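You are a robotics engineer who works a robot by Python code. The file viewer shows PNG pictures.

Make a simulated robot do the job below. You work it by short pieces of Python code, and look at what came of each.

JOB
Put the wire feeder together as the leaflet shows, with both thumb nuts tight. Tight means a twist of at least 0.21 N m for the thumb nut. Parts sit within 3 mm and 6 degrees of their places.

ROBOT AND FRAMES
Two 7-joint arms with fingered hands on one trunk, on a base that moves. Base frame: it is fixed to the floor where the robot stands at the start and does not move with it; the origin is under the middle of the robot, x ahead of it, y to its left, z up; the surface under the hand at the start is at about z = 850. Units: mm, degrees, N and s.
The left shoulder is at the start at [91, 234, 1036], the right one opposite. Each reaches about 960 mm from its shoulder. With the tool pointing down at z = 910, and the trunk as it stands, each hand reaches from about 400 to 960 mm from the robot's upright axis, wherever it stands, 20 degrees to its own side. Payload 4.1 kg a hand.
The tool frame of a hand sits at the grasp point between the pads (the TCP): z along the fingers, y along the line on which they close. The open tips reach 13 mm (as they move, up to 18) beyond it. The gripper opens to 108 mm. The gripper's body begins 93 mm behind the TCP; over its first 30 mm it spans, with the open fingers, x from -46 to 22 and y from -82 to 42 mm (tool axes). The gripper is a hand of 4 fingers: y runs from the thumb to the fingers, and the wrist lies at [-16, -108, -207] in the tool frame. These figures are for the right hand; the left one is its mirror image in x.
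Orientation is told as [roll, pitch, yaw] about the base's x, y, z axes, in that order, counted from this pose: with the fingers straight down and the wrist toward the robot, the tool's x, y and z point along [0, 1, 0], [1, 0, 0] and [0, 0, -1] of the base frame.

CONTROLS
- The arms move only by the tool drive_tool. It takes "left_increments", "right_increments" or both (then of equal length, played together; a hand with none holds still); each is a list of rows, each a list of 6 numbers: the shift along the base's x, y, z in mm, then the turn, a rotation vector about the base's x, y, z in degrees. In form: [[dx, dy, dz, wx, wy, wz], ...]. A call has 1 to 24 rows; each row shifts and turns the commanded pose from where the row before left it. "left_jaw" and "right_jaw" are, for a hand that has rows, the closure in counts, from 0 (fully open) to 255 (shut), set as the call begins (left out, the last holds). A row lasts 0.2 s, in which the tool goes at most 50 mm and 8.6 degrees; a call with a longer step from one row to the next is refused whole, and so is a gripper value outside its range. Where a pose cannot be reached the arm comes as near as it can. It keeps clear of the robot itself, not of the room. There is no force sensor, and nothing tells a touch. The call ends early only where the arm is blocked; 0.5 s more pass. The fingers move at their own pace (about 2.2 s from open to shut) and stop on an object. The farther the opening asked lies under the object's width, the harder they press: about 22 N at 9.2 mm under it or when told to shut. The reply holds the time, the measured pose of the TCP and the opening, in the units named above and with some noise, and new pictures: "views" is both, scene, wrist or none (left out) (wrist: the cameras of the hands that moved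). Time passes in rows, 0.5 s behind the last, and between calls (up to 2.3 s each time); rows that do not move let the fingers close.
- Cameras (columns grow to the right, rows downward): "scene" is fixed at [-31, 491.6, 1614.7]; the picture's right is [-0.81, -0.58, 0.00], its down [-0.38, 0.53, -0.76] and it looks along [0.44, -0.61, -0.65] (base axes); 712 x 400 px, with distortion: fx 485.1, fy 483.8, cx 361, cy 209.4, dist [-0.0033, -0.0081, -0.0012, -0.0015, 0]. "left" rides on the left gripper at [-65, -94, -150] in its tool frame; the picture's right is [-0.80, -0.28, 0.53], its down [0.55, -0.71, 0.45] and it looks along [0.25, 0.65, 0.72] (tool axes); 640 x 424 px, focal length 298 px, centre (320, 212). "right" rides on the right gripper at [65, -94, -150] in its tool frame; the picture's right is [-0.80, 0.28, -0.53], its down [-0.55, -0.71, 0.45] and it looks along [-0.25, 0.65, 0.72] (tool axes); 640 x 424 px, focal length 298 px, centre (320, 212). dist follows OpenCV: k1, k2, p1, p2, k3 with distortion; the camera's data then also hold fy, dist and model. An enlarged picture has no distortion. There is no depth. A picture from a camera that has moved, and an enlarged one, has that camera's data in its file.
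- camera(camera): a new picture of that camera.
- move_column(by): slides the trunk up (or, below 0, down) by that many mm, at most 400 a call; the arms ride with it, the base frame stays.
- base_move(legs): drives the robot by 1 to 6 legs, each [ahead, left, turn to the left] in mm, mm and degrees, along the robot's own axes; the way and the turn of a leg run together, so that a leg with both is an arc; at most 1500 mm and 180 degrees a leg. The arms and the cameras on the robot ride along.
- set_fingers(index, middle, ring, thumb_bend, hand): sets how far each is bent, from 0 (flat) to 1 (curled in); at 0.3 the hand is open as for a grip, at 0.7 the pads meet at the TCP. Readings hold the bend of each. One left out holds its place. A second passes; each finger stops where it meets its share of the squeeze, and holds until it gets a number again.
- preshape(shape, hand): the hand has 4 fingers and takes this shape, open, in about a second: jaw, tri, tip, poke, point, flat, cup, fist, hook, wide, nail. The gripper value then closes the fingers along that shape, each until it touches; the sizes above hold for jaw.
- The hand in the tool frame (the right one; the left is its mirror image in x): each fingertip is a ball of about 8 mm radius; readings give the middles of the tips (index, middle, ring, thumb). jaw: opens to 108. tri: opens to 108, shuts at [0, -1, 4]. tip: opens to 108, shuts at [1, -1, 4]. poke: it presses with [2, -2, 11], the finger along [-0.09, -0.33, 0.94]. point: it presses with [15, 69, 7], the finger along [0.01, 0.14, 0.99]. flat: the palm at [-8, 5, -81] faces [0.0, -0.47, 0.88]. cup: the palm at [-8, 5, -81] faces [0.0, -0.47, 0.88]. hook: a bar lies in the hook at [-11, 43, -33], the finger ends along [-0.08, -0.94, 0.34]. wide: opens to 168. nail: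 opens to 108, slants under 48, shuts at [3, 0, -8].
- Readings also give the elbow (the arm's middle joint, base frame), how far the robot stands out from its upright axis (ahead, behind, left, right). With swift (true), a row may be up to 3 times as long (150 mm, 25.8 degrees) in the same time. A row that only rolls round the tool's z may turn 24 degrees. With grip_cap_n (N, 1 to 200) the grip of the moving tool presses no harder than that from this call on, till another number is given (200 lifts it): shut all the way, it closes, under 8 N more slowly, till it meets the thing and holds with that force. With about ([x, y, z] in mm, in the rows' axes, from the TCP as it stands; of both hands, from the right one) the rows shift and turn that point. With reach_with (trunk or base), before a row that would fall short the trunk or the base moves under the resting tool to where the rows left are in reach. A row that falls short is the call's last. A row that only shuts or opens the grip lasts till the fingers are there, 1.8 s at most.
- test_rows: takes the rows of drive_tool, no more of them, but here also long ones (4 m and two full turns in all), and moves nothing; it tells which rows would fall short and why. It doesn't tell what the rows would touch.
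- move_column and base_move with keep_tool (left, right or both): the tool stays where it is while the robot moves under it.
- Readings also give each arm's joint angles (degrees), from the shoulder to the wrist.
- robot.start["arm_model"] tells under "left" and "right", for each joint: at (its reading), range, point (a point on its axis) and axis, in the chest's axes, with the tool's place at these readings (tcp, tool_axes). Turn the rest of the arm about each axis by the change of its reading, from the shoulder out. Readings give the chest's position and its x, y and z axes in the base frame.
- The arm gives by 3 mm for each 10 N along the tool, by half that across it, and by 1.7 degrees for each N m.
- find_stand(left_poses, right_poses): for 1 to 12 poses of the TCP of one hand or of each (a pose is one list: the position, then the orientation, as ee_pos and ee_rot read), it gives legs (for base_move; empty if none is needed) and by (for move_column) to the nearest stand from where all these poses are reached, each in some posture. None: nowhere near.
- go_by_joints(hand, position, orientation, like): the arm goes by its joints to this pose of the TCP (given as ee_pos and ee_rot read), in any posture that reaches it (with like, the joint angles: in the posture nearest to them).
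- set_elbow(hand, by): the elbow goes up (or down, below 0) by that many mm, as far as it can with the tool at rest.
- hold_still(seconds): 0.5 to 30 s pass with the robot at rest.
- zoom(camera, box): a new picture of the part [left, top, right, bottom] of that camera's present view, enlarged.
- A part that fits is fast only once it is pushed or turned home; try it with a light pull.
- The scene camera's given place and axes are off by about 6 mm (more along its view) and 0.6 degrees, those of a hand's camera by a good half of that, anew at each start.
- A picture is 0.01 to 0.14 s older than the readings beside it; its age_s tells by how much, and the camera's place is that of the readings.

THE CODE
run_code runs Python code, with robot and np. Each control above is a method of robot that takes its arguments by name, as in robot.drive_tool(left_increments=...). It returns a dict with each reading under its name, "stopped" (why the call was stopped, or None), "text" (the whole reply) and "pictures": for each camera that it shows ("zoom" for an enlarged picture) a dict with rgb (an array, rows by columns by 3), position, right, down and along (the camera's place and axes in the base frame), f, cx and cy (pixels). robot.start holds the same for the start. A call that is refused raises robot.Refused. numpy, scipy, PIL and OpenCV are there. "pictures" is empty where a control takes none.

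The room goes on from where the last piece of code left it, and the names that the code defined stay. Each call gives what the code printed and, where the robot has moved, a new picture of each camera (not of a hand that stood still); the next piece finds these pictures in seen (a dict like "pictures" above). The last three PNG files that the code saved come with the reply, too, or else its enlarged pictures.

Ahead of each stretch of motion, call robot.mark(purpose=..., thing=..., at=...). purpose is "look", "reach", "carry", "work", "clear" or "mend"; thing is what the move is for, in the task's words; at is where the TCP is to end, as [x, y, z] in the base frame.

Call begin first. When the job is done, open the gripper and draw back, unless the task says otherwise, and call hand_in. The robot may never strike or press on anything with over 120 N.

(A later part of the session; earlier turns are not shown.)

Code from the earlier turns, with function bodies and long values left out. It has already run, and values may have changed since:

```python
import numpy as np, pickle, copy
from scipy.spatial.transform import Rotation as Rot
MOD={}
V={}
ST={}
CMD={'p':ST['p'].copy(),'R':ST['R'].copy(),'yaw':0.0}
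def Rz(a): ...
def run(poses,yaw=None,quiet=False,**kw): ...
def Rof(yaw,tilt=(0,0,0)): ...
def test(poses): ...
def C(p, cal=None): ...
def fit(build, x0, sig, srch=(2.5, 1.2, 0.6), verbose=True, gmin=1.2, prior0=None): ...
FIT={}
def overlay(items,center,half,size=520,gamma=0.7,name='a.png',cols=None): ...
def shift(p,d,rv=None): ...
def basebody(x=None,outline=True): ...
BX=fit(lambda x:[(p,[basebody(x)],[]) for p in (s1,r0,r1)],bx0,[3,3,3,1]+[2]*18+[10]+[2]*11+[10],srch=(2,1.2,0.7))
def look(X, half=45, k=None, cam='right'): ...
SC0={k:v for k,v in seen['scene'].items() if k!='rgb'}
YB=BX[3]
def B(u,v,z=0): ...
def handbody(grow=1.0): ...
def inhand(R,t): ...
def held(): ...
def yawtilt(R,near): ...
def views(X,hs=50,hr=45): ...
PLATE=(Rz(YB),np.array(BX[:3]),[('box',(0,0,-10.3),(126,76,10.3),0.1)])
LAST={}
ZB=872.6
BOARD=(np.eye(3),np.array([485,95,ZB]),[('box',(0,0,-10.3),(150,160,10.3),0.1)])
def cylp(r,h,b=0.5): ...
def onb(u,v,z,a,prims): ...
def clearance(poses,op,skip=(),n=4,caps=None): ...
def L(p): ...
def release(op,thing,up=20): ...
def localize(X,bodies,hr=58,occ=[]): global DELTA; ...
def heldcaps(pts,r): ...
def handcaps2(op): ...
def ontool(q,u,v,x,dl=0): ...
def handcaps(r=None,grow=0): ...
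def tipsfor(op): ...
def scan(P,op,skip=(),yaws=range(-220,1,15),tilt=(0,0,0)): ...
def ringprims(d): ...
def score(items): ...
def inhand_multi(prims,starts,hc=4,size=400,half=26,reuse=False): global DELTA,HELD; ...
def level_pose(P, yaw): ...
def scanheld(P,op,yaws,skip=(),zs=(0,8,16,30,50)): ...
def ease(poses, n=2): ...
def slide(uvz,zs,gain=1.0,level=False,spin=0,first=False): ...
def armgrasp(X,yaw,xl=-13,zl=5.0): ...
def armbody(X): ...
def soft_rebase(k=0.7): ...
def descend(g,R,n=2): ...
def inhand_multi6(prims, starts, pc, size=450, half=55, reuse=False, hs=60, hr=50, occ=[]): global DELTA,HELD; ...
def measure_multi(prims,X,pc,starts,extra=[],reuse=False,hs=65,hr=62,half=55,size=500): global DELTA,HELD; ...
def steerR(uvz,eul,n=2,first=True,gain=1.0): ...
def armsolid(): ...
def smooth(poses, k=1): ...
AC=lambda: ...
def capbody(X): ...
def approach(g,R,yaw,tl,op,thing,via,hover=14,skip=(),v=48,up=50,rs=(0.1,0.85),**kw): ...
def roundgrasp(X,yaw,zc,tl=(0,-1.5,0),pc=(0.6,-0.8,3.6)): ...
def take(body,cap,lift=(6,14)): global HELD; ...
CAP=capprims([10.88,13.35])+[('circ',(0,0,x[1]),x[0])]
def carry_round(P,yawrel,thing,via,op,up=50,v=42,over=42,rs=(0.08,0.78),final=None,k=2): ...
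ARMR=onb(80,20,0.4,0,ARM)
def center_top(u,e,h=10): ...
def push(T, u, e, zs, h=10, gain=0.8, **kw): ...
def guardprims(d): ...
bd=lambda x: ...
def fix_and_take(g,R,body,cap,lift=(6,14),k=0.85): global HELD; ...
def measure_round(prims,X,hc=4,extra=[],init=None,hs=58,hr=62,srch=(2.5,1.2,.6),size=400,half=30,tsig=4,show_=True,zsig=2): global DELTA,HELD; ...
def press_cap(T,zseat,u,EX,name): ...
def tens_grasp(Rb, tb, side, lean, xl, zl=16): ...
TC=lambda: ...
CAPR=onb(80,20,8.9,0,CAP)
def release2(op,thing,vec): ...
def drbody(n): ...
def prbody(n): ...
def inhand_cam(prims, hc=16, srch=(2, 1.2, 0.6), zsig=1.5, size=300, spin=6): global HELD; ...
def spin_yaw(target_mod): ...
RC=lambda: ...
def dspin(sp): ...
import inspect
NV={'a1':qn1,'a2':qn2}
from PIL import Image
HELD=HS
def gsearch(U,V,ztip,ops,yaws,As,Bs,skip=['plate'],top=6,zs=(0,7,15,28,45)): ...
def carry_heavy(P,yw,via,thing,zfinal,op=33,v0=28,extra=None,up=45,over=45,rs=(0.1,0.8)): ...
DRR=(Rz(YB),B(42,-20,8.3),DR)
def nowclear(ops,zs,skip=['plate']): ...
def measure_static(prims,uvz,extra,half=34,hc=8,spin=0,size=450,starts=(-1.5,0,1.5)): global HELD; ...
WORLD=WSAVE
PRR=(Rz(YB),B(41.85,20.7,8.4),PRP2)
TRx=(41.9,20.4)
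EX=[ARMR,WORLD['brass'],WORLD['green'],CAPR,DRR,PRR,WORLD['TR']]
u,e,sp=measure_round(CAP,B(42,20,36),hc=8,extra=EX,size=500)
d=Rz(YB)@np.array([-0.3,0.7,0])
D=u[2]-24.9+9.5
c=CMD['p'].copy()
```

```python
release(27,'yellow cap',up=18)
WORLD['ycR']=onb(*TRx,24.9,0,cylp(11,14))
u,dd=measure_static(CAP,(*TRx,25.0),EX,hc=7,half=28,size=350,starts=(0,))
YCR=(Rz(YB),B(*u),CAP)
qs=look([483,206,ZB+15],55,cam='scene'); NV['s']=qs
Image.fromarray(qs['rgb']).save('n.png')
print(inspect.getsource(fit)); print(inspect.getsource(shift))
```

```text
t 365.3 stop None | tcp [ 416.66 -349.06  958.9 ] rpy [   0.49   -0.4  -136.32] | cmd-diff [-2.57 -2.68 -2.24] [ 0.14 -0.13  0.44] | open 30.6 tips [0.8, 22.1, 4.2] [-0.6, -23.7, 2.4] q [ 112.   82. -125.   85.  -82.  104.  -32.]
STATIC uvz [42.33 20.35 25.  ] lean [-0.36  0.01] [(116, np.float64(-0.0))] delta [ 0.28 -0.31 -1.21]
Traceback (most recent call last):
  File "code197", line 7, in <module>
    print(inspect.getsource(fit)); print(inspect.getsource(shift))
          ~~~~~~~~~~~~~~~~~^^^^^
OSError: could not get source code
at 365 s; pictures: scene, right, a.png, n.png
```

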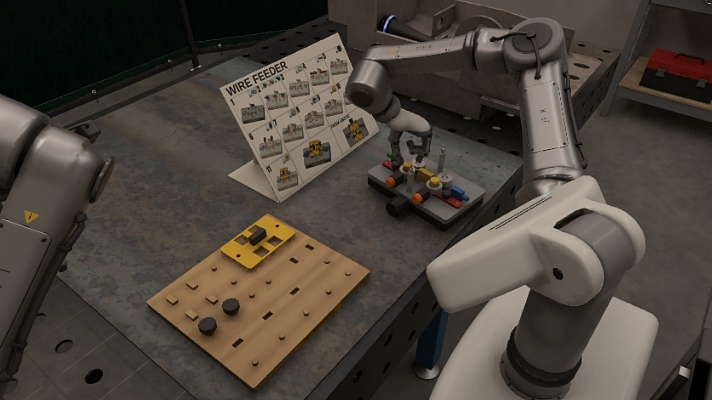

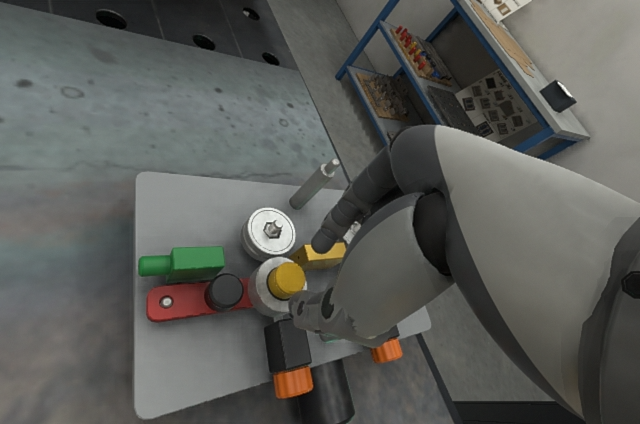

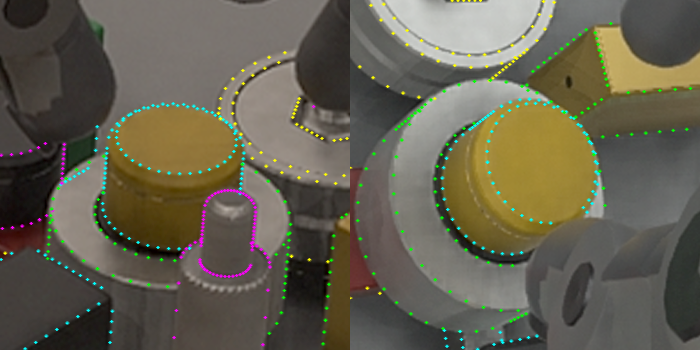

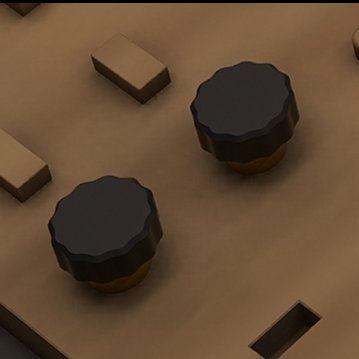

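```python
z=robot.zoom(camera='scene',box=[268,118,378,184])['pictures']['zoom']; Image.fromarray(z['rgb']).save('l1.png')
z=robot.zoom(camera='scene',box=[296,62,372,112])['pictures']['zoom']; Image.fromarray(z['rgb']).save('l2.png')
print(list(V.keys()))
import types
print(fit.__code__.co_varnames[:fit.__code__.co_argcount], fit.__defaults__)
```

```text
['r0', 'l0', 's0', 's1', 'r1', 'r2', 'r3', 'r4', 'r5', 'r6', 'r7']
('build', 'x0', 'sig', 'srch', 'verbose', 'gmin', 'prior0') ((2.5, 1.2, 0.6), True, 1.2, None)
at 365 s; pictures: l1.png, l2.png
```

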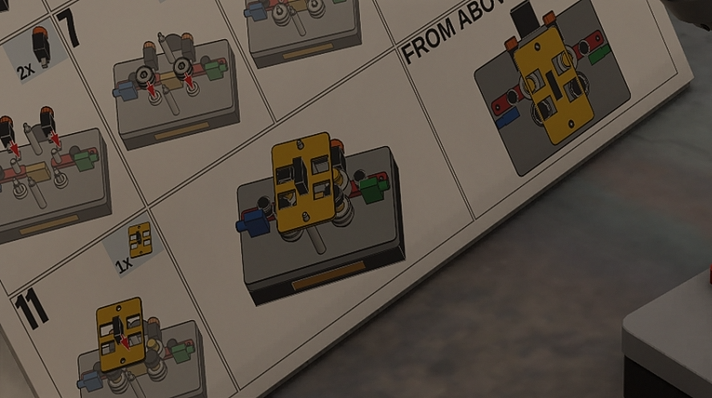

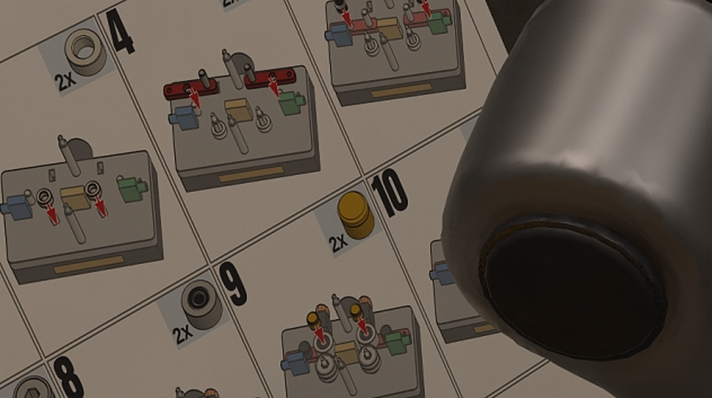

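```python
def nutprims(x):
    # x: rk, h, hk(bottom of knob), rc, rtop
    rk,h,hk,rc,rt=x
    return [('cyl',(0,0,(h+hk)/2),2,rk,(h-hk)/2,1.0),('cyl',(0,0,hk/2),2,rc,hk/2,0.3),('circ',(0,0,h),rt)]
va1=shift(NV['a1'],NV['dA']); va2=shift(NV['a2'],NV['dA']); vs=NV['s']
def bld(x):
    pr=nutprims(x[4:9]); b=[(np.eye(3),np.array([x[0],x[1],ZB]),pr),(np.eye(3),np.array([x[2],x[3],ZB]),pr)]
    return [(shift(va1,x[9:12]),b,[BOARD]),(shift(va2,x[9:12]),b,[BOARD]),(vs,b,[BOARD])]
x0=np.array([482.4,178.8,483.2,233.7,16,28,14,11,14.6,0,0,0])
x=fit(bld,x0,[2]*4+[2,3,4,3,2]+[.4]*3,srch=(4,2.5,1.5,.8),verbose=False); print(x,FIT['sd'])
overlay(bld(x),np.array([483,206,ZB+15]),55,size=520)
NX=x
```

```text
[485.67 177.19 487.19 232.14  15.73  24.54  14.13   9.87  15.55  -0.13  -0.1   -0.52] [0.1  0.08 0.11 0.07 0.03 0.13 0.16 0.08 0.05 0.18 0.16 0.21]
at 365 s; pictures: a.png
```

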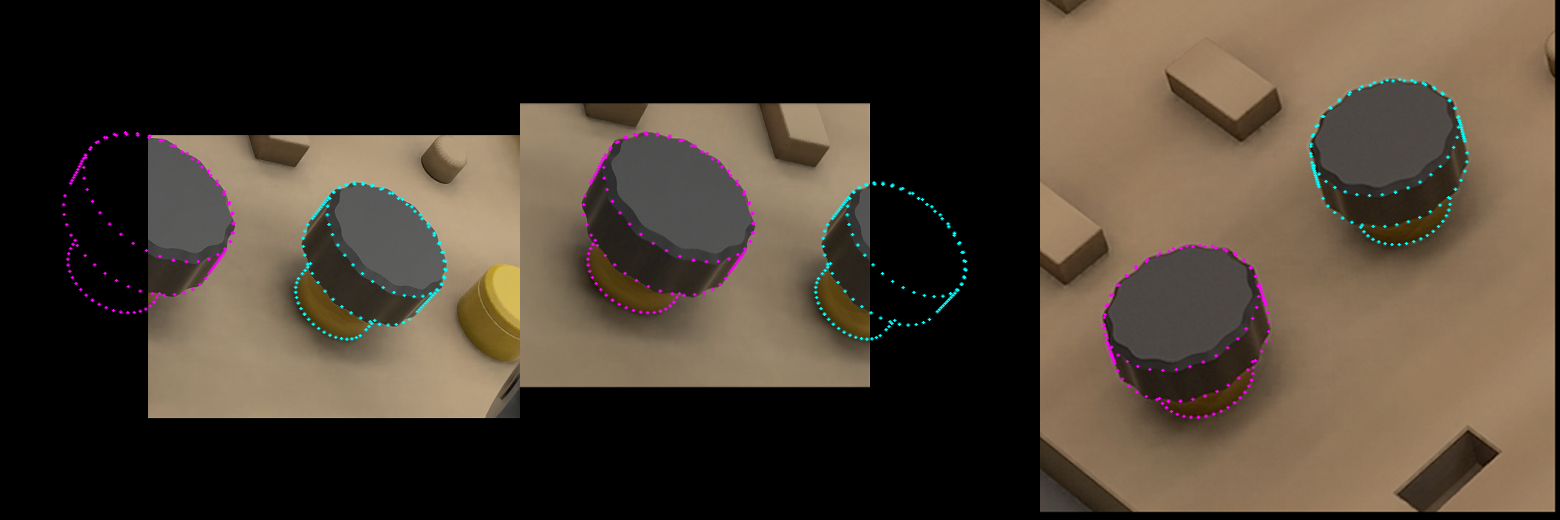

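```python
def flute(r0,a,z,ph,n=12,m=4):
    th=np.radians(ph+np.arange(n*m)*360/(n*m)); r=r0+a*np.cos(n*(th-np.radians(ph)))
    return ('poly',[(float(rr*np.cos(t)),float(rr*np.sin(t)),float(z)) for rr,t in zip(r,th)])
def nutprims2(x):
    rk,h,hk,rc,rt,a,ht=x
    return [('cyl',(0,0,(h+hk)/2),2,rk,(h-hk)/2,0.3),('cyl',(0,0,hk/2),2,rc,hk/2,0.3),flute(rt,a,ht,0)]
def bld2(x):
    pr=nutprims2(x[6:13]); b=[(Rz(x[4]),np.array([x[0],x[1],ZB]),pr),(Rz(x[5]),np.array([x[2],x[3],ZB]),pr)]
    return [(shift(va1,x[13:16]),b[:1],[BOARD]),(shift(va2,x[13:16]),b[1:],[BOARD]),(vs,b,[BOARD])]
res=[]
for ph in (0,7.5,15,22.5):
    x=fit(bld2,np.r_[NX[:4],ph,ph,15.7,24.5,14,9.9,14.6,0.45,25.5,NX[9:12]],[1]*4+[6,6]+[.5,1,1,.5,1,.3,1]+[.3]*3,srch=(1.2,.8,.5),verbose=False); res.append((score(bld2(x)),x)); print(round(res[-1][0]),x)
x=max(res,key=lambda a:a[0])[1]; NX2=x
vv=bld2(x); overlay([vv[0]],np.r_[x[:2],ZB+15],24,size=560); im1=Image.open('a.png').copy(); overlay([vv[2]],np.r_[x[:2],ZB+15],24,size=560); im2=Image.open('a.png').copy()
Image.fromarray(np.hstack([np.array(im1)[:560,:560,:3],np.array(im2)[:560,:560,:3]])).save('a.png')
```

```text
921 [485.76 177.04 487.35 232.08  -1.7   -1.6   15.64  24.5   14.     9.93  14.15  -0.46  25.75  -0.11  -0.14  -0.46]
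920 [485.75 177.04 487.35 232.09  13.4   13.42  15.65  24.42  13.89   9.92  14.15   0.47  25.76  -0.11  -0.14  -0.46]
920 [485.77 177.03 487.36 232.08  13.33  13.37  15.66  24.39  13.89   9.95  14.15   0.47  25.74  -0.11  -0.14  -0.46]
901 [485.81 177.02 487.4  232.09  28.89  29.26  15.64  24.43  13.83   9.97  14.17  -0.46  25.72  -0.12  -0.08  -0.42]
at 365 s; pictures: a.png
```

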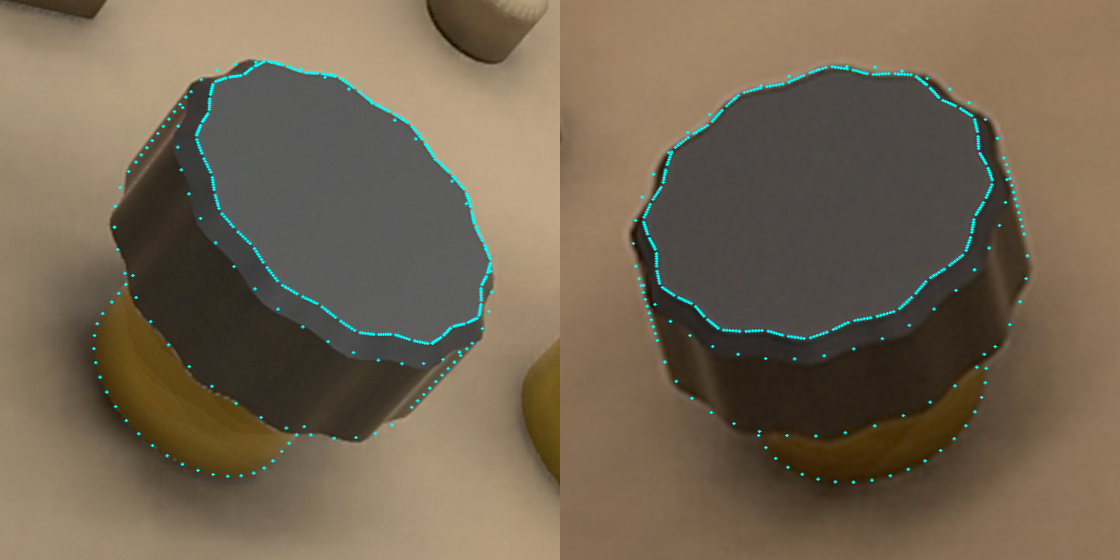

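```python
NUT=nutprims2([15.65,24.45,13.95,9.95,14.15,0.47,25.75])
NUTX={'nut1':np.array([485.76,177.04,ZB,13.4]),'nut2':np.array([487.35,232.08,ZB,13.4])}
nutbody=lambda n:(Rz(NUTX[n][3]),NUTX[n][:3].copy(),NUT)
NUTW=[('cyl',(0,0,20),2,16.2,6,0.5),('cyl',(0,0,7),2,10,7,0.3)]
for n in NUTX: WORLD[n]=(np.eye(3),NUTX[n][:3].copy(),NUTW)
near=['base','ycL','ycR','brass','green','blue','capL','capR','TL','TR']
def room(U,ztip,op,yaws,tilt=(0,0,0),extra=()):
    sk=[k for k in WORLD if k not in near+list(extra)]; cp=handcaps2(op); out=[]
    for y in yaws:
        R=Rof(YB+y,tilt); g=B(U,-20,ztip)-R@np.array([0,-0.4,3.6]); c=clearance([(g,R)],0,caps=cp,skip=sk,n=1)[0]; out.append((y,c[1],c[0],c[2]))
    return out
for U in (42,-42):
    for zt,op in ((53,26),(45.5,26),(45.5,35),(53,35)):
        o=room(U,zt,op,range(10,-345,-5)); print(U,zt,op,[x for x in o if x[1]<3.0])
print(MOD['right']['rg'])
```

```text
42 53 26 []
42 45.5 26 [(-130, 1.2, 'base12', 'ix prox'), (-135, -0.4, 'base12', 'ix prox'), (-140, -0.7, 'base12', 'ix prox'), (-145, 0.4, 'base12', 'ix prox'), (-150, 2.7, 'base12', 'ix prox'), (-270, 2.9, 'ycR', 'ix tip')]
42 45.5 35 [(-75, 2.4, 'ycR', 'th tip'), (-80, 1.3, 'ycR', 'th tip'), (-85, 0.6, 'ycR', 'th tip'), (-90, 0.2, 'ycR', 'th tip'), (-95, 0.0, 'ycR', 'th tip'), (-100, 0.1, 'ycR', 'th tip'), (-105, 0.6, 'ycR', 'th tip'), (-110, 1.3, 'ycR', 'th tip'), (-115, 2.3, 'ycR', 'th tip'), (-130, 0.3, 'base12', 'ix mid'), (-135, -1.7, 'base12', 'ix mid'), (-140, -2.0, 'base12', 'ix mid'), (-145, -0.6, 'base12', 'ix mid'), (-150, 2.0, 'base12', 'ix mid'), (-250, 2.9, 'ycR', 'ix tip'), (-255, 1.7, 'ycR', 'ix tip'), (-260, 0.8, 'ycR', 'ix tip'), (-265, 0.3, 'ycR', 'ix tip'), (-270, 0.1, 'ycR', 'ix tip'), (-275, 0.2, 'ycR', 'ix tip'), (-280, 0.6, 'ycR', 'ix tip'), (-285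, 1.3, 'ycR', 'ix tip'), (-290, 2.4, 'ycR', 'ix tip')]
42 53 35 [(-135, 2.2, 'base12', 'ix mid'), (-140, 1.9, 'base12', 'ix mid'), (-145, 2.9, 'base12', 'ix mid')]
-42 53 26 []
-42 45.5 26 [(-35, 0.9, 'base12', 'ix prox'), (-40, -0.6, 'base12', 'ix prox'), (-45, -0.6, 'base12', 'ix prox'), (-50, 0.7, 'base12', 'ix prox'), (-90, 2.8, 'ycL', 'th tip'), (-95, 2.8, 'ycL', 'th tip'), (-265, 2.8, 'ycL', 'ix tip'), (-270, 2.6, 'ycL', 'ix tip'), (-275, 2.7, 'ycL', 'ix tip')]
-42 45.5 35 [(-30, 2.8, 'base12', 'ix mid'), (-35, -0.1, 'base12', 'ix mid'), (-40, -1.8, 'base12', 'ix mid'), (-45, -1.9, 'base12', 'ix mid'), (-50, -0.3, 'base12', 'ix mid'), (-55, 2.5, 'base12', 'ix mid'), (-75, 2.1, 'ycL', 'th tip'), (-80, 1.0, 'ycL', 'th tip'), (-85, 0.3, 'ycL', 'th tip'), (-90, -0.2, 'ycL', 'th tip'), (-95, -0.3, 'ycL', 'th tip'), (-100, -0.2, 'ycL', 'th tip'), (-105, 0.3, 'ycL', 'th tip'), (-110, 1.0, 'ycL', 'th tip'), (-115, 2.1, 'ycL', 'th tip'), (-250, 2.6, 'ycL', 'ix tip'), (-255, 1.4, 'ycL', 'ix tip'), (-260, 0.5, 'ycL', 'ix tip'), (-265, -0.0, 'ycL', 'ix tip'), (-270, -0.2, 'ycL', 'ix tip'), (-275, -0.1, 'ycL', 'ix tip'), (-280, 0.3, 'ycL', 'ix tip'), (-285, 1.1, 'ycL', 'ix tip'), (-290, 2.1, 'ycL', 'ix tip')]
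-42 53 35 [(-40, 2.1, 'base12', 'ix mid'), (-45, 2.0, 'base12', 'ix mid')]
[[ -66.  170.]
 [ -23.  147.]
 [-147.  147.]
 [   2.  144.]
 [-164.  164.]
 [-115.  115.]
 [-172.  172.]]
at 365 s; pictures: none, as the robot has not moved
```

```python
for U in (42,-42):
    g=B(U,-20,55)
    for y0 in (5,-10):
        chain=[(g+[0,0,40],Rof(YB-70)),(g+[0,0,20],Rof(YB+y0))]+[(g,Rof(YB+y)) for y in np.arange(y0,-345,-17)][:22]
        t=test(chain); print(U,y0,[round(y) for y in np.arange(y0,-345,-17)][:22]); print(t[:700])
# things around
sc=C(dict(SC0,cam='scene'))
def ray(px,z):
    import cv2
    d=np.array(sc['right'])*(px[0]-sc['cx'])/sc['f']+np.array(sc['down'])*(px[1]-sc['cy'])/sc['f']+np.array(sc['along']); o=np.array(sc['position']); return o+d*(z-o[2])/d[2]
print([ray(p,854.5).round() for p in [(525,125),(440,88),(375,62)]], WORLD['leaflet'])
```

```text
42 5 [5, -12, -29, -46, -63, -80, -97, -114, -131, -148, -165, -182, -199, -216, -233, -250, -267, -284, -301, -318, -335]
right hand would fall short: row 3 (row 3: joint 3, 7 at its end (1 is at the shoulder); short by 10.0 mm and 2.0 degrees; another posture of the arm reaches the last pose; with reach_with the robot looks for a place from which the rows are in reach)
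right fingertips at the last pose, as now bent (base frame): [[436.0, -387.0, 949.0], [413.0, -404.0, 1004.0], [414.0, -421.0, 1013.0], [393.0, -400.0, 950.0]]
42 -10 [-10, -27, -44, -61, -78, -95, -112, -129, -146, -163, -180, -197, -214, -231, -248, -265, -282, -299, -316, -333]
every row is in reach
right fingertips at the last pose, as now bent (base frame): [[436.0, -387.0, 949.0], [414.0, -404.0, 1004.0], [415.0, -421.0, 1013.0], [393.0, -400.0, 950.0]]
-42 5 [5, -12, -29, -46, -63, -80, -97, -114, -131, -148, -165, -182, -199, -216, -233, -250, -267, -284, -301, -318, -335]
right hand would fall short: row 3 (row 3: joint 7 at its end (1 is at the shoulder); short by 18.0 mm and 2.0 degrees; another posture of the arm reaches the last pose; with reach_with the robot looks for a place from which the rows are in reach)
right fingertips at the last pose, as now bent (base frame): [[353.0, -372.0, 949.0], [331.0, -388.0, 1004.0], [331.0, -405.0, 1013.0], [310.0, -384.0, 950.0]]
-42 -10 [-10, -27, -44, -61, -78, -95, -112, -129, -146, -163, -180, -197, -214, -231, -248, -265, -282, -299, -316, -333]
every row is in reach
right fingertips at the last pose, as now bent (base frame): [[353.0, -371.0, 949.0], [331.0, -388.0, 1004.0], [332.0, -406.0, 1013.0], [310.0, -385.0, 950.0]]
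[array([ 294., -842.,  854.]), array([ 622., -907.,  854.]), array([ 922., -951.,  854.])] (array([[-0.02,  0.5 , -0.87],
       [-1.  ,  0.  ,  0.02],
       [ 0.01,  0.87,  0.5 ]]), array([ 694.15, -226.93,  951.  ]), [('box', (90, 50, 0), (195, 155, 4), 1)])
at 365 s; pictures: scene
```

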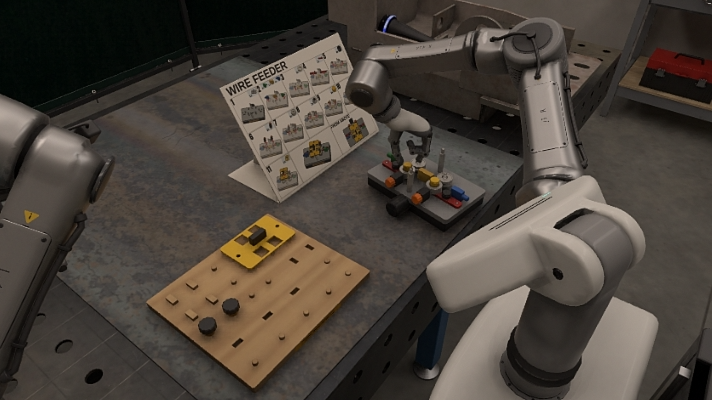

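```python
del WORLD['nut1']
yaw=-26; tl=(0,0,0); PCN=(0.2,-0.5,3.5)
g,R=roundgrasp(NUTX['nut1'],yaw,ZB+20,tl,pc=PCN)
r=approach(g,R,yaw,tl,42,'thumb nut',[np.array([425,-250,1005.]),np.array([472,90,975.])],hover=16,up=42,rs=(0.1,0.9))
d=localize(NUTX['nut1'][:3]+[0,0,18],[nutbody('nut1'),nutbody('nut2')],58)
overlay(LAST['loc'],NUTX['nut1'][:3]+[0,0,18],55,size=500)
```

```text
every row is in reach [('base4', 28.6, 'ix tip', 2), ('nut2', 29.0, 'th tip', 20), ('ycR', 33.4, 'ix tip', 0), ('base3', 38.1, 'ix tip', 2)]
t 370.2 stop None | tcp [485.72 174.28 909.67] rpy [ -0.08   0.32 -25.56] | cmd-diff [-0.41 -2.37 -2.43] [0.07 0.32 0.44] | open 43.9 tips [1.5, 29.4, 5.0] [-2.2, -29.8, 2.8] q [ 115.   34. -104.  102. -101.   76.  -62.]
delta [-0.21  0.46 -0.93 -0.16  0.14  0.08] true-cmd [-0.61 -1.91 -3.36] n 736 tips [[512.65 163.41 903.58]
 [457.66 185.61 906.11]]
at 370 s; pictures: scene, right, a.png
```

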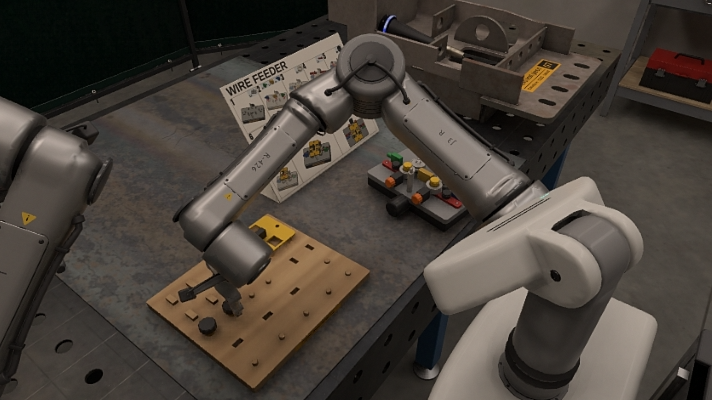

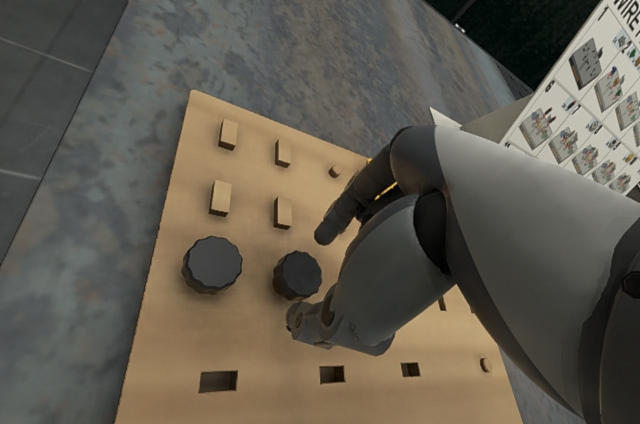

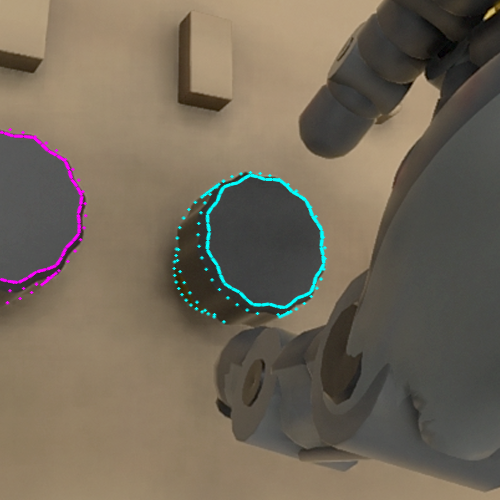

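```python
NUT=NUT[:2]+[flute(14.15,0.42,25.75,0,m=2)]
off=ST['p']+DELTA-CMD['p']
descend(g-off*[0.8,0.8,0.7],R)
d=localize(NUTX['nut1'][:3]+[0,0,18],[nutbody('nut1'),nutbody('nut2')],62)
print(g, ST['p']+DELTA-g)
overlay(LAST['loc'],NUTX['nut1'][:3]+[0,0,18],40,size=450)
```

```text
delta [ 0.55  0.86 -0.47 -0.03  0.06 -0.  ] true-cmd [ 0.66 -2.27 -2.06] n 449 tips [[514.43 164.6  891.22]
 [459.41 186.74 893.76]]
[486.12 176.64 896.1 ] [ 1.15 -0.74  0.29]
at 371 s; pictures: scene, right, a.png
```

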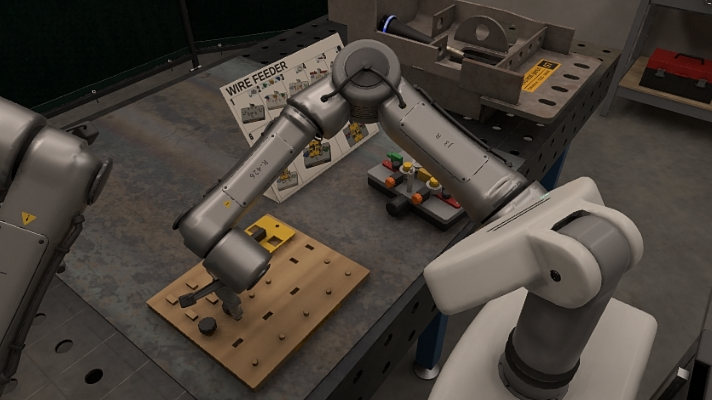

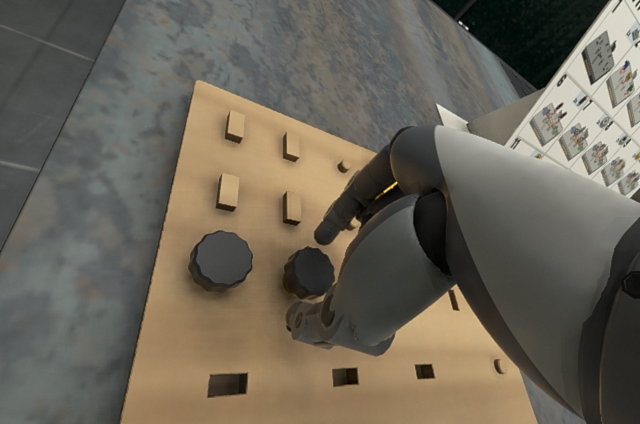

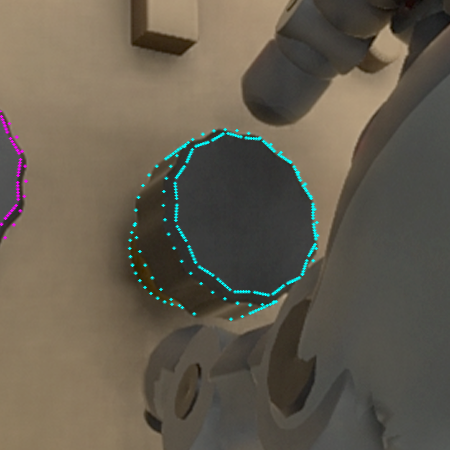

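```python
b=nutbody('nut1')
fix_and_take(g,R,(b[0],b[1]),12,lift=(6,14))
inhand_cam(NUT,hc=25,spin=4,zsig=0.8,size=400)
print(ST['r']['right_fingertips'],ST['r']['right_opening'],held()[1], held()[0][:,2], HELD[0][:,2], HELD[1]+HELD[0]@[0,0,20])
```

```text
t 373.0 stop None | tcp [486.49 177.1  895.14] rpy [ -0.06   0.32 -25.58] | cmd-diff [ 0.86 -1.69 -3.06] [0.08 0.32 0.42] | open 25.4 tips [1.0, 20.4, 3.6] [-1.2, -21.3, 2.7] q [ 114.   33. -104.  102. -102.   76.  -61.]
change [ 0.78  0.27 -0.7  -0.08 -0.22 -1.31] inhand [ 0.94 -0.27 22.85] top px [315.59 267.53]
[[1.0, 20.4, 3.6], [-10.2, -3.4, -62.5], [-27.8, -5.7, -70.2], [-1.2, -21.3, 2.7]] 24.3 [485.1  177.07 885.54] [0. 0. 1.] [ 0.   -0.01 -1.  ] [ 1.   -0.41  2.85]
at 374 s; pictures: scene, right, a.png
```

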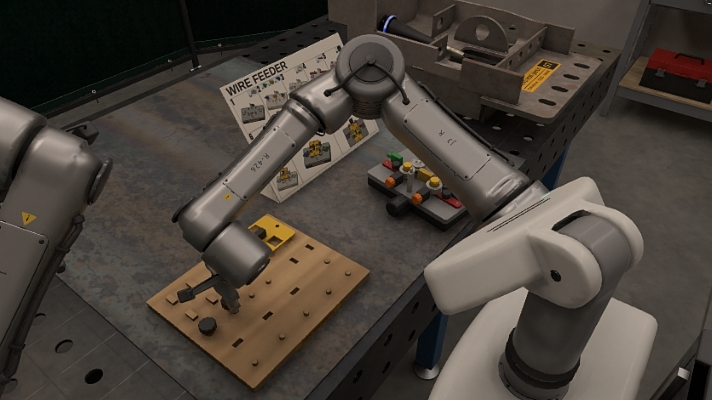

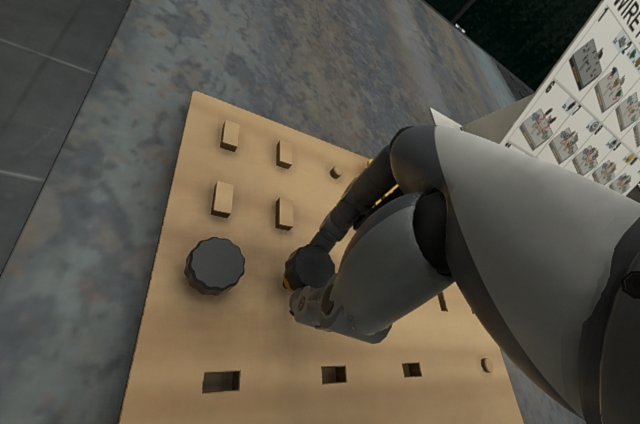

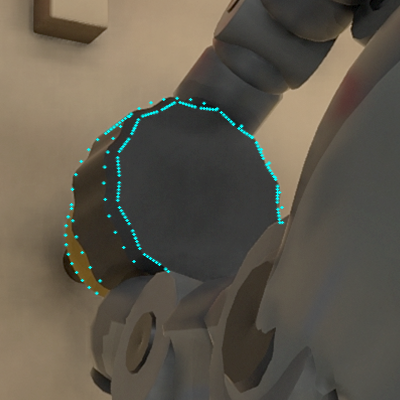

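```python
NC=lambda:heldcaps([((0,0,9),(0,0,10))],10)+heldcaps([((-10,0,20),(10,0,20)),((0,-10,20),(0,10,20))],6.5)
carry_heavy(B(42,-20,40),YB-14,[np.array([470,60,985.]),np.array([420,-300,1018.])],'thumb nut',34,op=26,v0=34,extra=NC(),up=45,over=45)
EX=[ARMR,WORLD['brass'],WORLD['green'],CAPR,DRR,PRR,YCR,WORLD['TR']]
u,e,sp=measure_round(NUT,B(42,-20,46),hc=18,extra=EX,size=520,half=34)
```

```text
34 24 every row is in reach [('base4', 36.0, np.int64(17), 14), ('ycR', 42.7, np.int64(17), 16), ('base3', 42.8, np.int64(17), 14), ('armR', 49.0, np.int64(17), 16)] [('base6', 17.3, 'ix tip', 5), ('brass', 20.0, 'th tip', 5), ('drR', 21.1, 'ix tip', 5), ('base5', 25.0, 'ix tip', 5)] [ 0.17  0.39 -0.  ]
t 380.0 stop None | tcp [ 412.74 -395.04  962.3 ] rpy [  0.1    0.36 -24.44] | cmd-diff [-1.84 -2.5  -0.65] [-0.08 -0.    0.33] | open 24.8 tips [1.0, 20.4, 3.6] [-1.2, -21.3, 2.7] q [ 114.  116. -117.  102.  -97.   54. -145.]
MEAS uvz [ 41.78 -22.4   38.72] lean [ 0.29 -0.2 ] spin 24.0 sd [0.11 0.17 0.15] | true-cmd [-1.3  -3.04 -1.38] inhand [ 1.89  0.   22.75] n [186, 145]
at 380 s; pictures: scene, right, a.png
```

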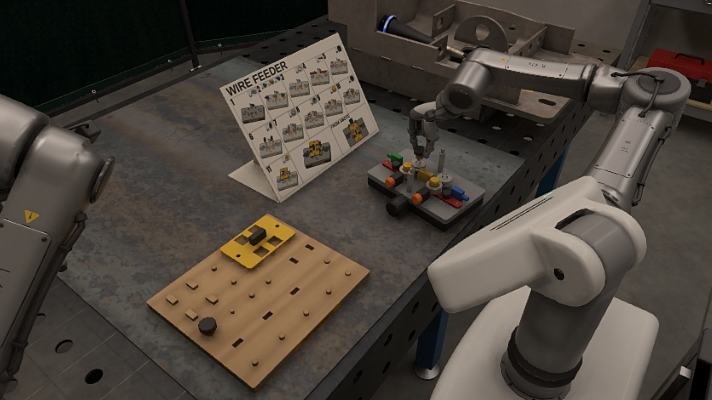

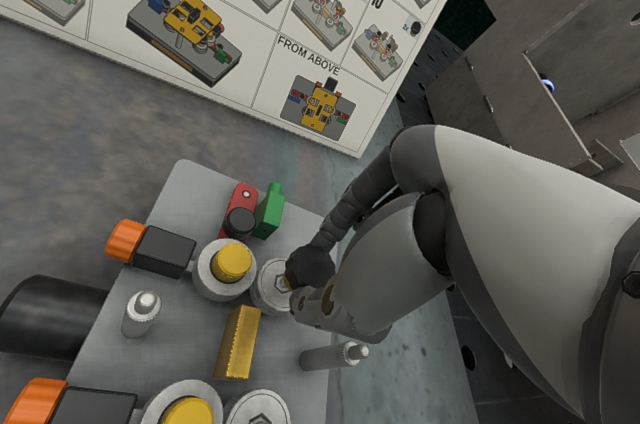

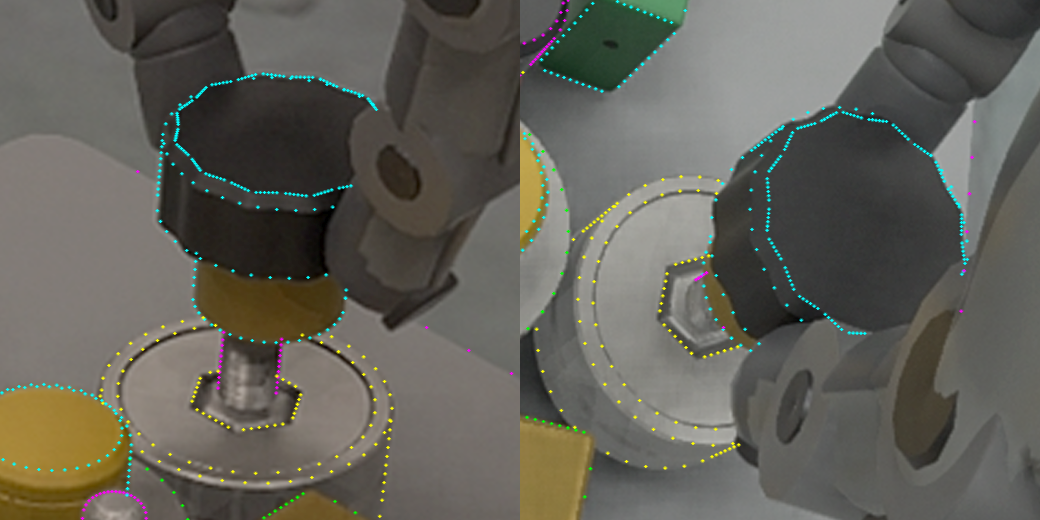

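```python
slide((42,-20,0),[36.3],gain=0.85)
u,e,sp=measure_round(NUT,B(42,-20,46),hc=18,extra=EX,size=400,half=34)
if np.hypot(u[0]-42,u[1]+20)<0.9:
    slide((42,-20,0),[33.5,31],gain=0.6)
    u,e,sp=measure_round(NUT,B(42,-20,44),hc=18,extra=EX,size=520,half=34)
```

```text
MEAS uvz [ 41.83 -21.44  35.39] lean [0.68 5.36] spin 22.2 sd [0.13 0.21 0.19] | true-cmd [-1.44 -2.49 -2.  ] inhand [ 0.35  0.42 23.04] n [167, 155]
at 381 s; pictures: scene, a.png
```

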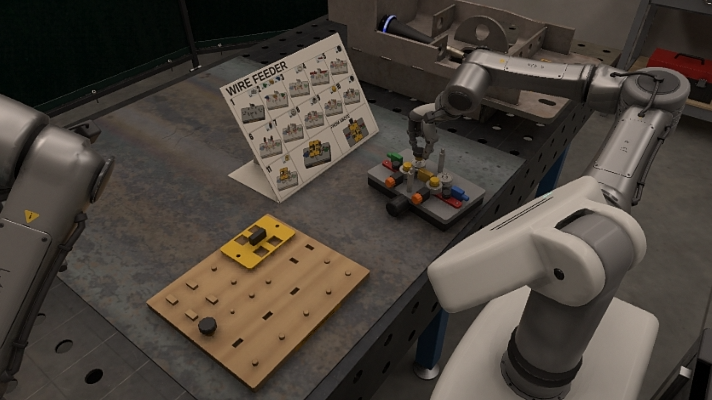

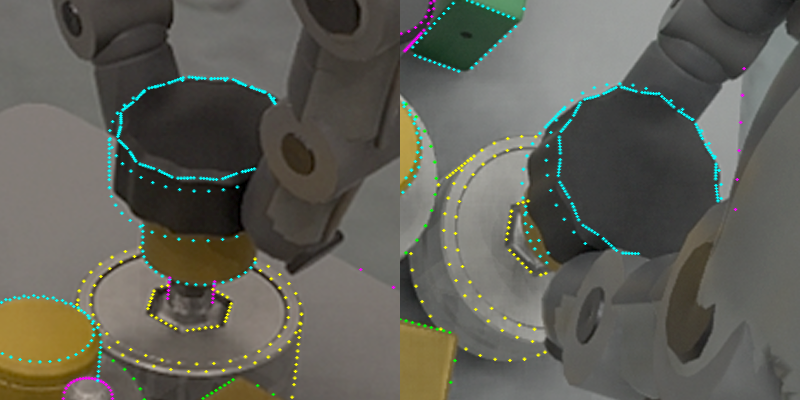

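```python
NUT2=NUT[:2]+[flute(14.15,0.42,25.75,0,m=2),flute(15.65,0.45,24.4,0,m=2)]
def measure_nut(U,zg=None,spins=None,size=450,tsig=2.0,show_=True,free=False,reuse=False,prims=None,verbose=True,offs=None):
    global HELD,DELTA
    prims=prims or NUT
    R0_,t0=held(); X=B(U,-20,(zg if zg is not None else t0[2]-BX[2])+14)
    if not reuse: LAST['v']=views(X,58,62)
    ps,pr=LAST['v']; H=[handbody(0.5),PLATE]; fixed=[basebody()]+EX
    if zg is not None: sp0=np.degrees(np.arctan2(R0_[1,0],R0_[0,0])); R0_,t0=Rz(sp0),B(U,-20,zg)
    d0=fit(lambda x:[(shift(pr,x[:3],x[3:]),fixed,H+[(R0_,t0,prims)])],np.zeros(6),[1.5]*3+[.15]*3,srch=(3,1.5,.8),verbose=False)
    pr2=shift(pr,d0[:3],d0[3:])
    if zg is None: t0=t0+d0[:3]
    cc=t0+R0_@[0,0,20]
    def part(x): Rr=Rot.from_rotvec([x[3],x[4],0],degrees=True).as_matrix()@R0_@Rz(x[5]); return (Rr,cc+x[:3]-Rr@[0,0,20],prims)
    def build(x): return [(ps,[part(x)],H+fixed),(pr2,[part(x)],H+fixed)]
    res=[]
    for o in (offs or [(0,0,0),(0,0,1),(0,0,-1),(1,0,0),(-1,0,0),(0,1,0),(0,-1,0)]):
        for s in (spins or [0]):
            x=fit(build,np.r_[o,0,0,s],[1.5,1.5,2,tsig,tsig,20],srch=(1.5,.9,.5),verbose=False,prior0=np.r_[0,0,0,0,0,s]); res.append((score(build(x)),x))
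    res.sort(key=lambda a:-a[0]); x=res[0][1]; Rw,tw,_=part(x); DELTA=d0[:3].copy(); HELD=inhand(Rw,tw-DELTA)
    u=Rz(-YB)@(tw-BX[:3]); e=np.degrees(np.arcsin((Rz(-YB)@Rw[:,2])[:2])); sp=np.degrees(np.arctan2(*(Rz(-YB)@Rw[:,0])[[1,0]]))
    Rt=Rot.from_rotvec(d0[3:],degrees=True).as_matrix()@ST['R']; yt=yawtilt(Rt,CMD['yaw'])[0]
    tcp=Rz(-YB)@(ST['p']+DELTA-BX[:3])
    if verbose: print('NUT uvz',u,'lean',e,'spin %.1f (%.1f)'%(sp,sp%30),'| tcp',tcp,'true-cmd',ST['p']+DELTA-CMD['p'],'yaw %.2f d %.2f'%(yt-YB,yt-CMD['yaw']),'| inhand',HELD[1],[round(s) for s,_ in res[:4]])
    if show_: overlay([(a,b+fixed,H) for a,b,c in build(x)],X,34,size=size)
    return u,e,sp
HELD=(HELD[0],HELD[1]); 
R_=Rot.from_rotvec(np.cross(held()[0][:,2],[0,0,1.])).as_matrix()@held()[0]; HELD=(ST['R'].T@R_,np.array([1.5,-0.2,22.8]))
u,e,sp=measure_nut(42,size=520)
```

```text
NUT uvz [ 41.25 -20.09  35.84] lean [ 0.32 -0.13] spin 23.8 (23.8) | tcp [ 41.49 -21.79  58.56] true-cmd [-1.37 -2.54 -1.86] yaw -13.39 d 0.61 | inhand [ 1.54 -0.53 22.72] [197, 197, 196, 196]
at 381 s; pictures: a.png
```

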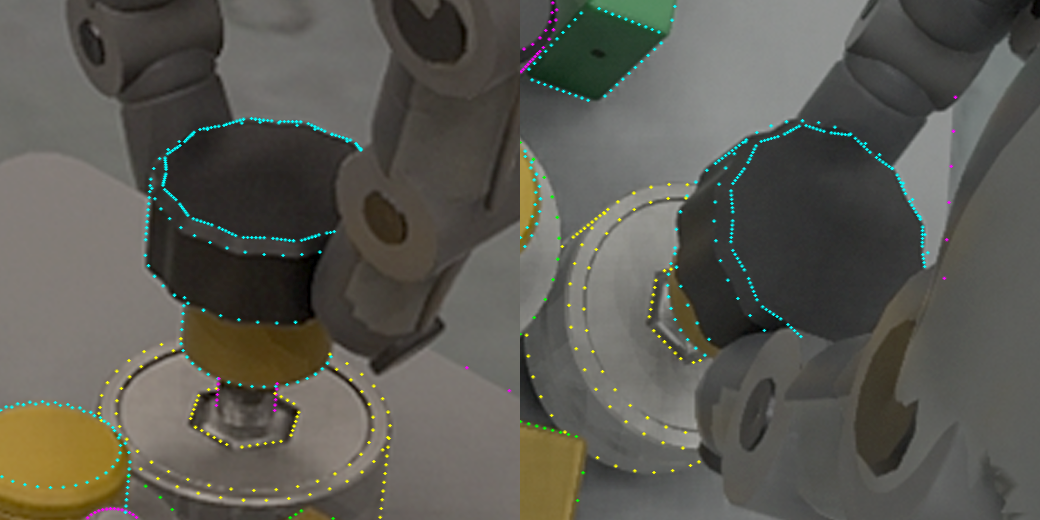

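```python
slide((42,-20,0),[34.5,31.8],gain=0.8)
u,e,sp=measure_nut(42,size=520)
```

```text
NUT uvz [ 42.24 -20.51  32.83] lean [-0.1  -2.73] spin 24.0 (24.0) | tcp [ 42.45 -23.32  55.33] true-cmd [-1.31 -4.18 -1.05] yaw -13.38 d 0.62 | inhand [ 2.62 -0.78 22.51] [222, 222, 221, 220]
at 382 s; pictures: scene, right, a.png
```

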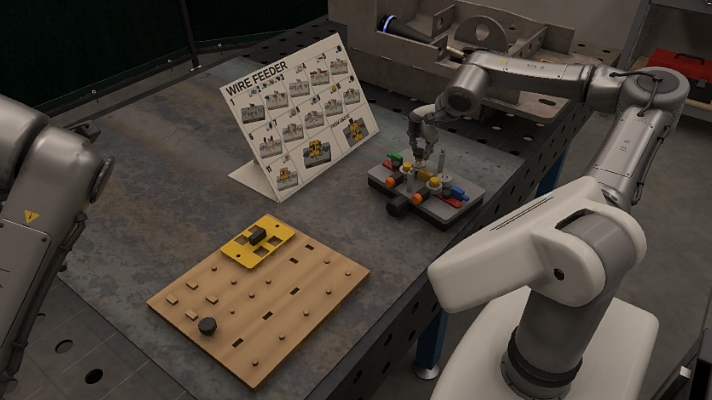

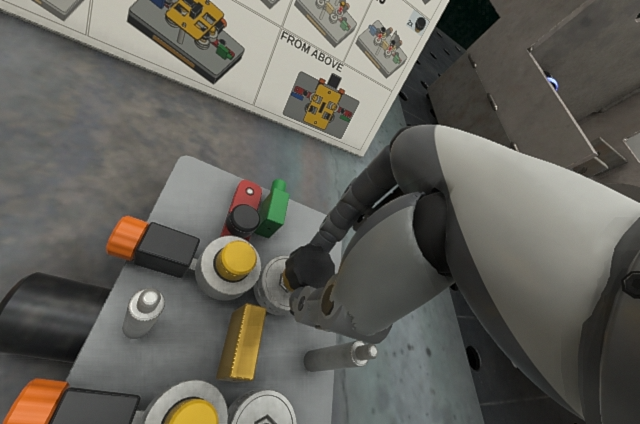

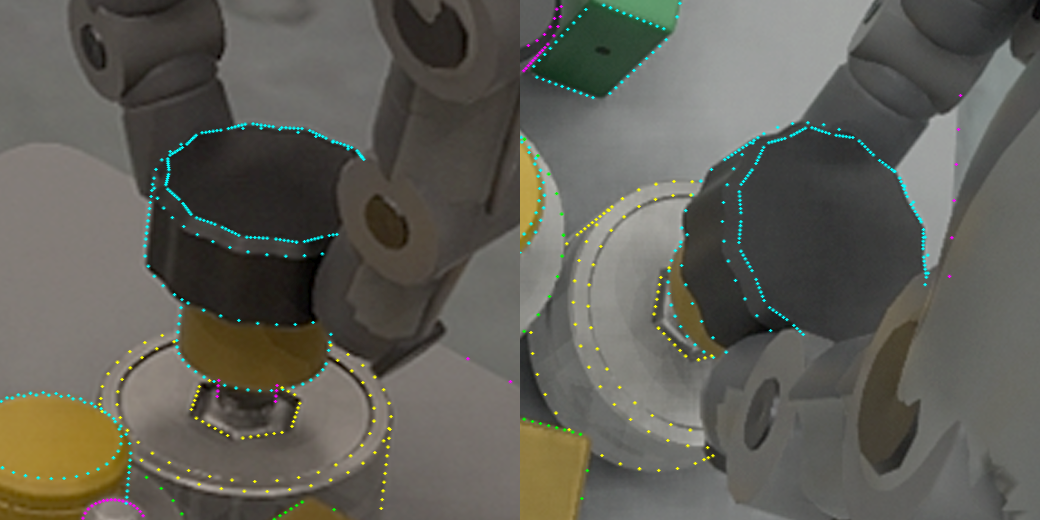

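```python
c=CMD['p'].copy(); d=Rz(YB)@np.array([-0.1,1.4,0])
run([(c+d,CMD['R']),(c+d-[0,0,2.0],CMD['R'])],quiet=True)
u,e,sp=measure_nut(42,size=520)
print(ST['r']['right_fingertips'],ST['r']['right_opening'])
```

```text
NUT uvz [ 41.95 -19.69  30.38] lean [0.42 0.43] spin 23.8 (23.8) | tcp [ 42.19 -21.02  52.71] true-cmd [-1.3  -3.27 -1.67] yaw -13.41 d 0.59 | inhand [ 1.13 -0.43 22.34] [209, 209, 209, 208]
[[1.0, 20.4, 3.6], [-9.5, -3.1, -64.8], [-27.8, -5.7, -70.2], [-1.2, -21.3, 2.7]] 24.6
at 382 s; pictures: scene, a.png
```

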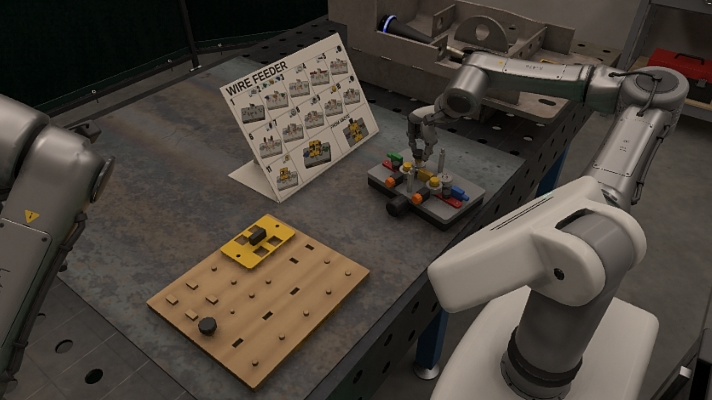

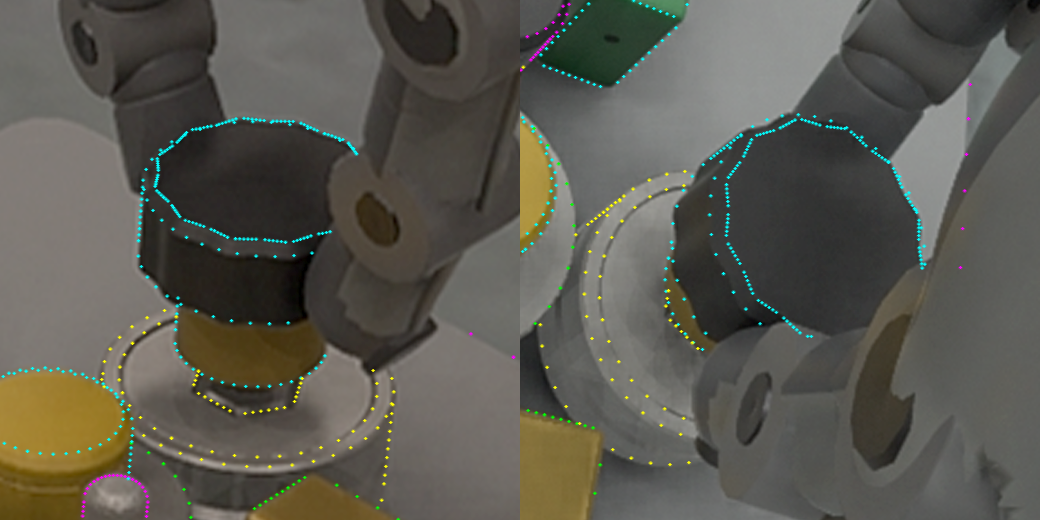

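```python
c=CMD['p'].copy(); d=Rz(YB)@np.array([0,-0.1,0])
run([(c+d-[0,0,3.5],CMD['R'])],quiet=True)
u,e,sp=measure_nut(42,size=520,offs=[(0,0,0),(0,0,1),(0,0,2),(0,0,-1),(0,1,0),(0,-1,0)])
print(ST['r']['right_fingertips'],ST['r']['right_opening'])
```

```text
NUT uvz [ 42.02 -20.09  29.48] lean [-0.1   0.09] spin 23.8 (23.8) | tcp [ 41.99 -21.25  51.52] true-cmd [-1.52 -3.36  0.64] yaw -13.37 d 0.63 | inhand [ 1.08 -0.17 22.05] [206, 205, 205, 205]
[[-0.4, 19.8, 4.2], [-9.5, -3.1, -64.8], [-27.8, -5.7, -70.2], [-1.2, -21.3, 2.7]] 24.8
at 383 s; pictures: scene, a.png
```

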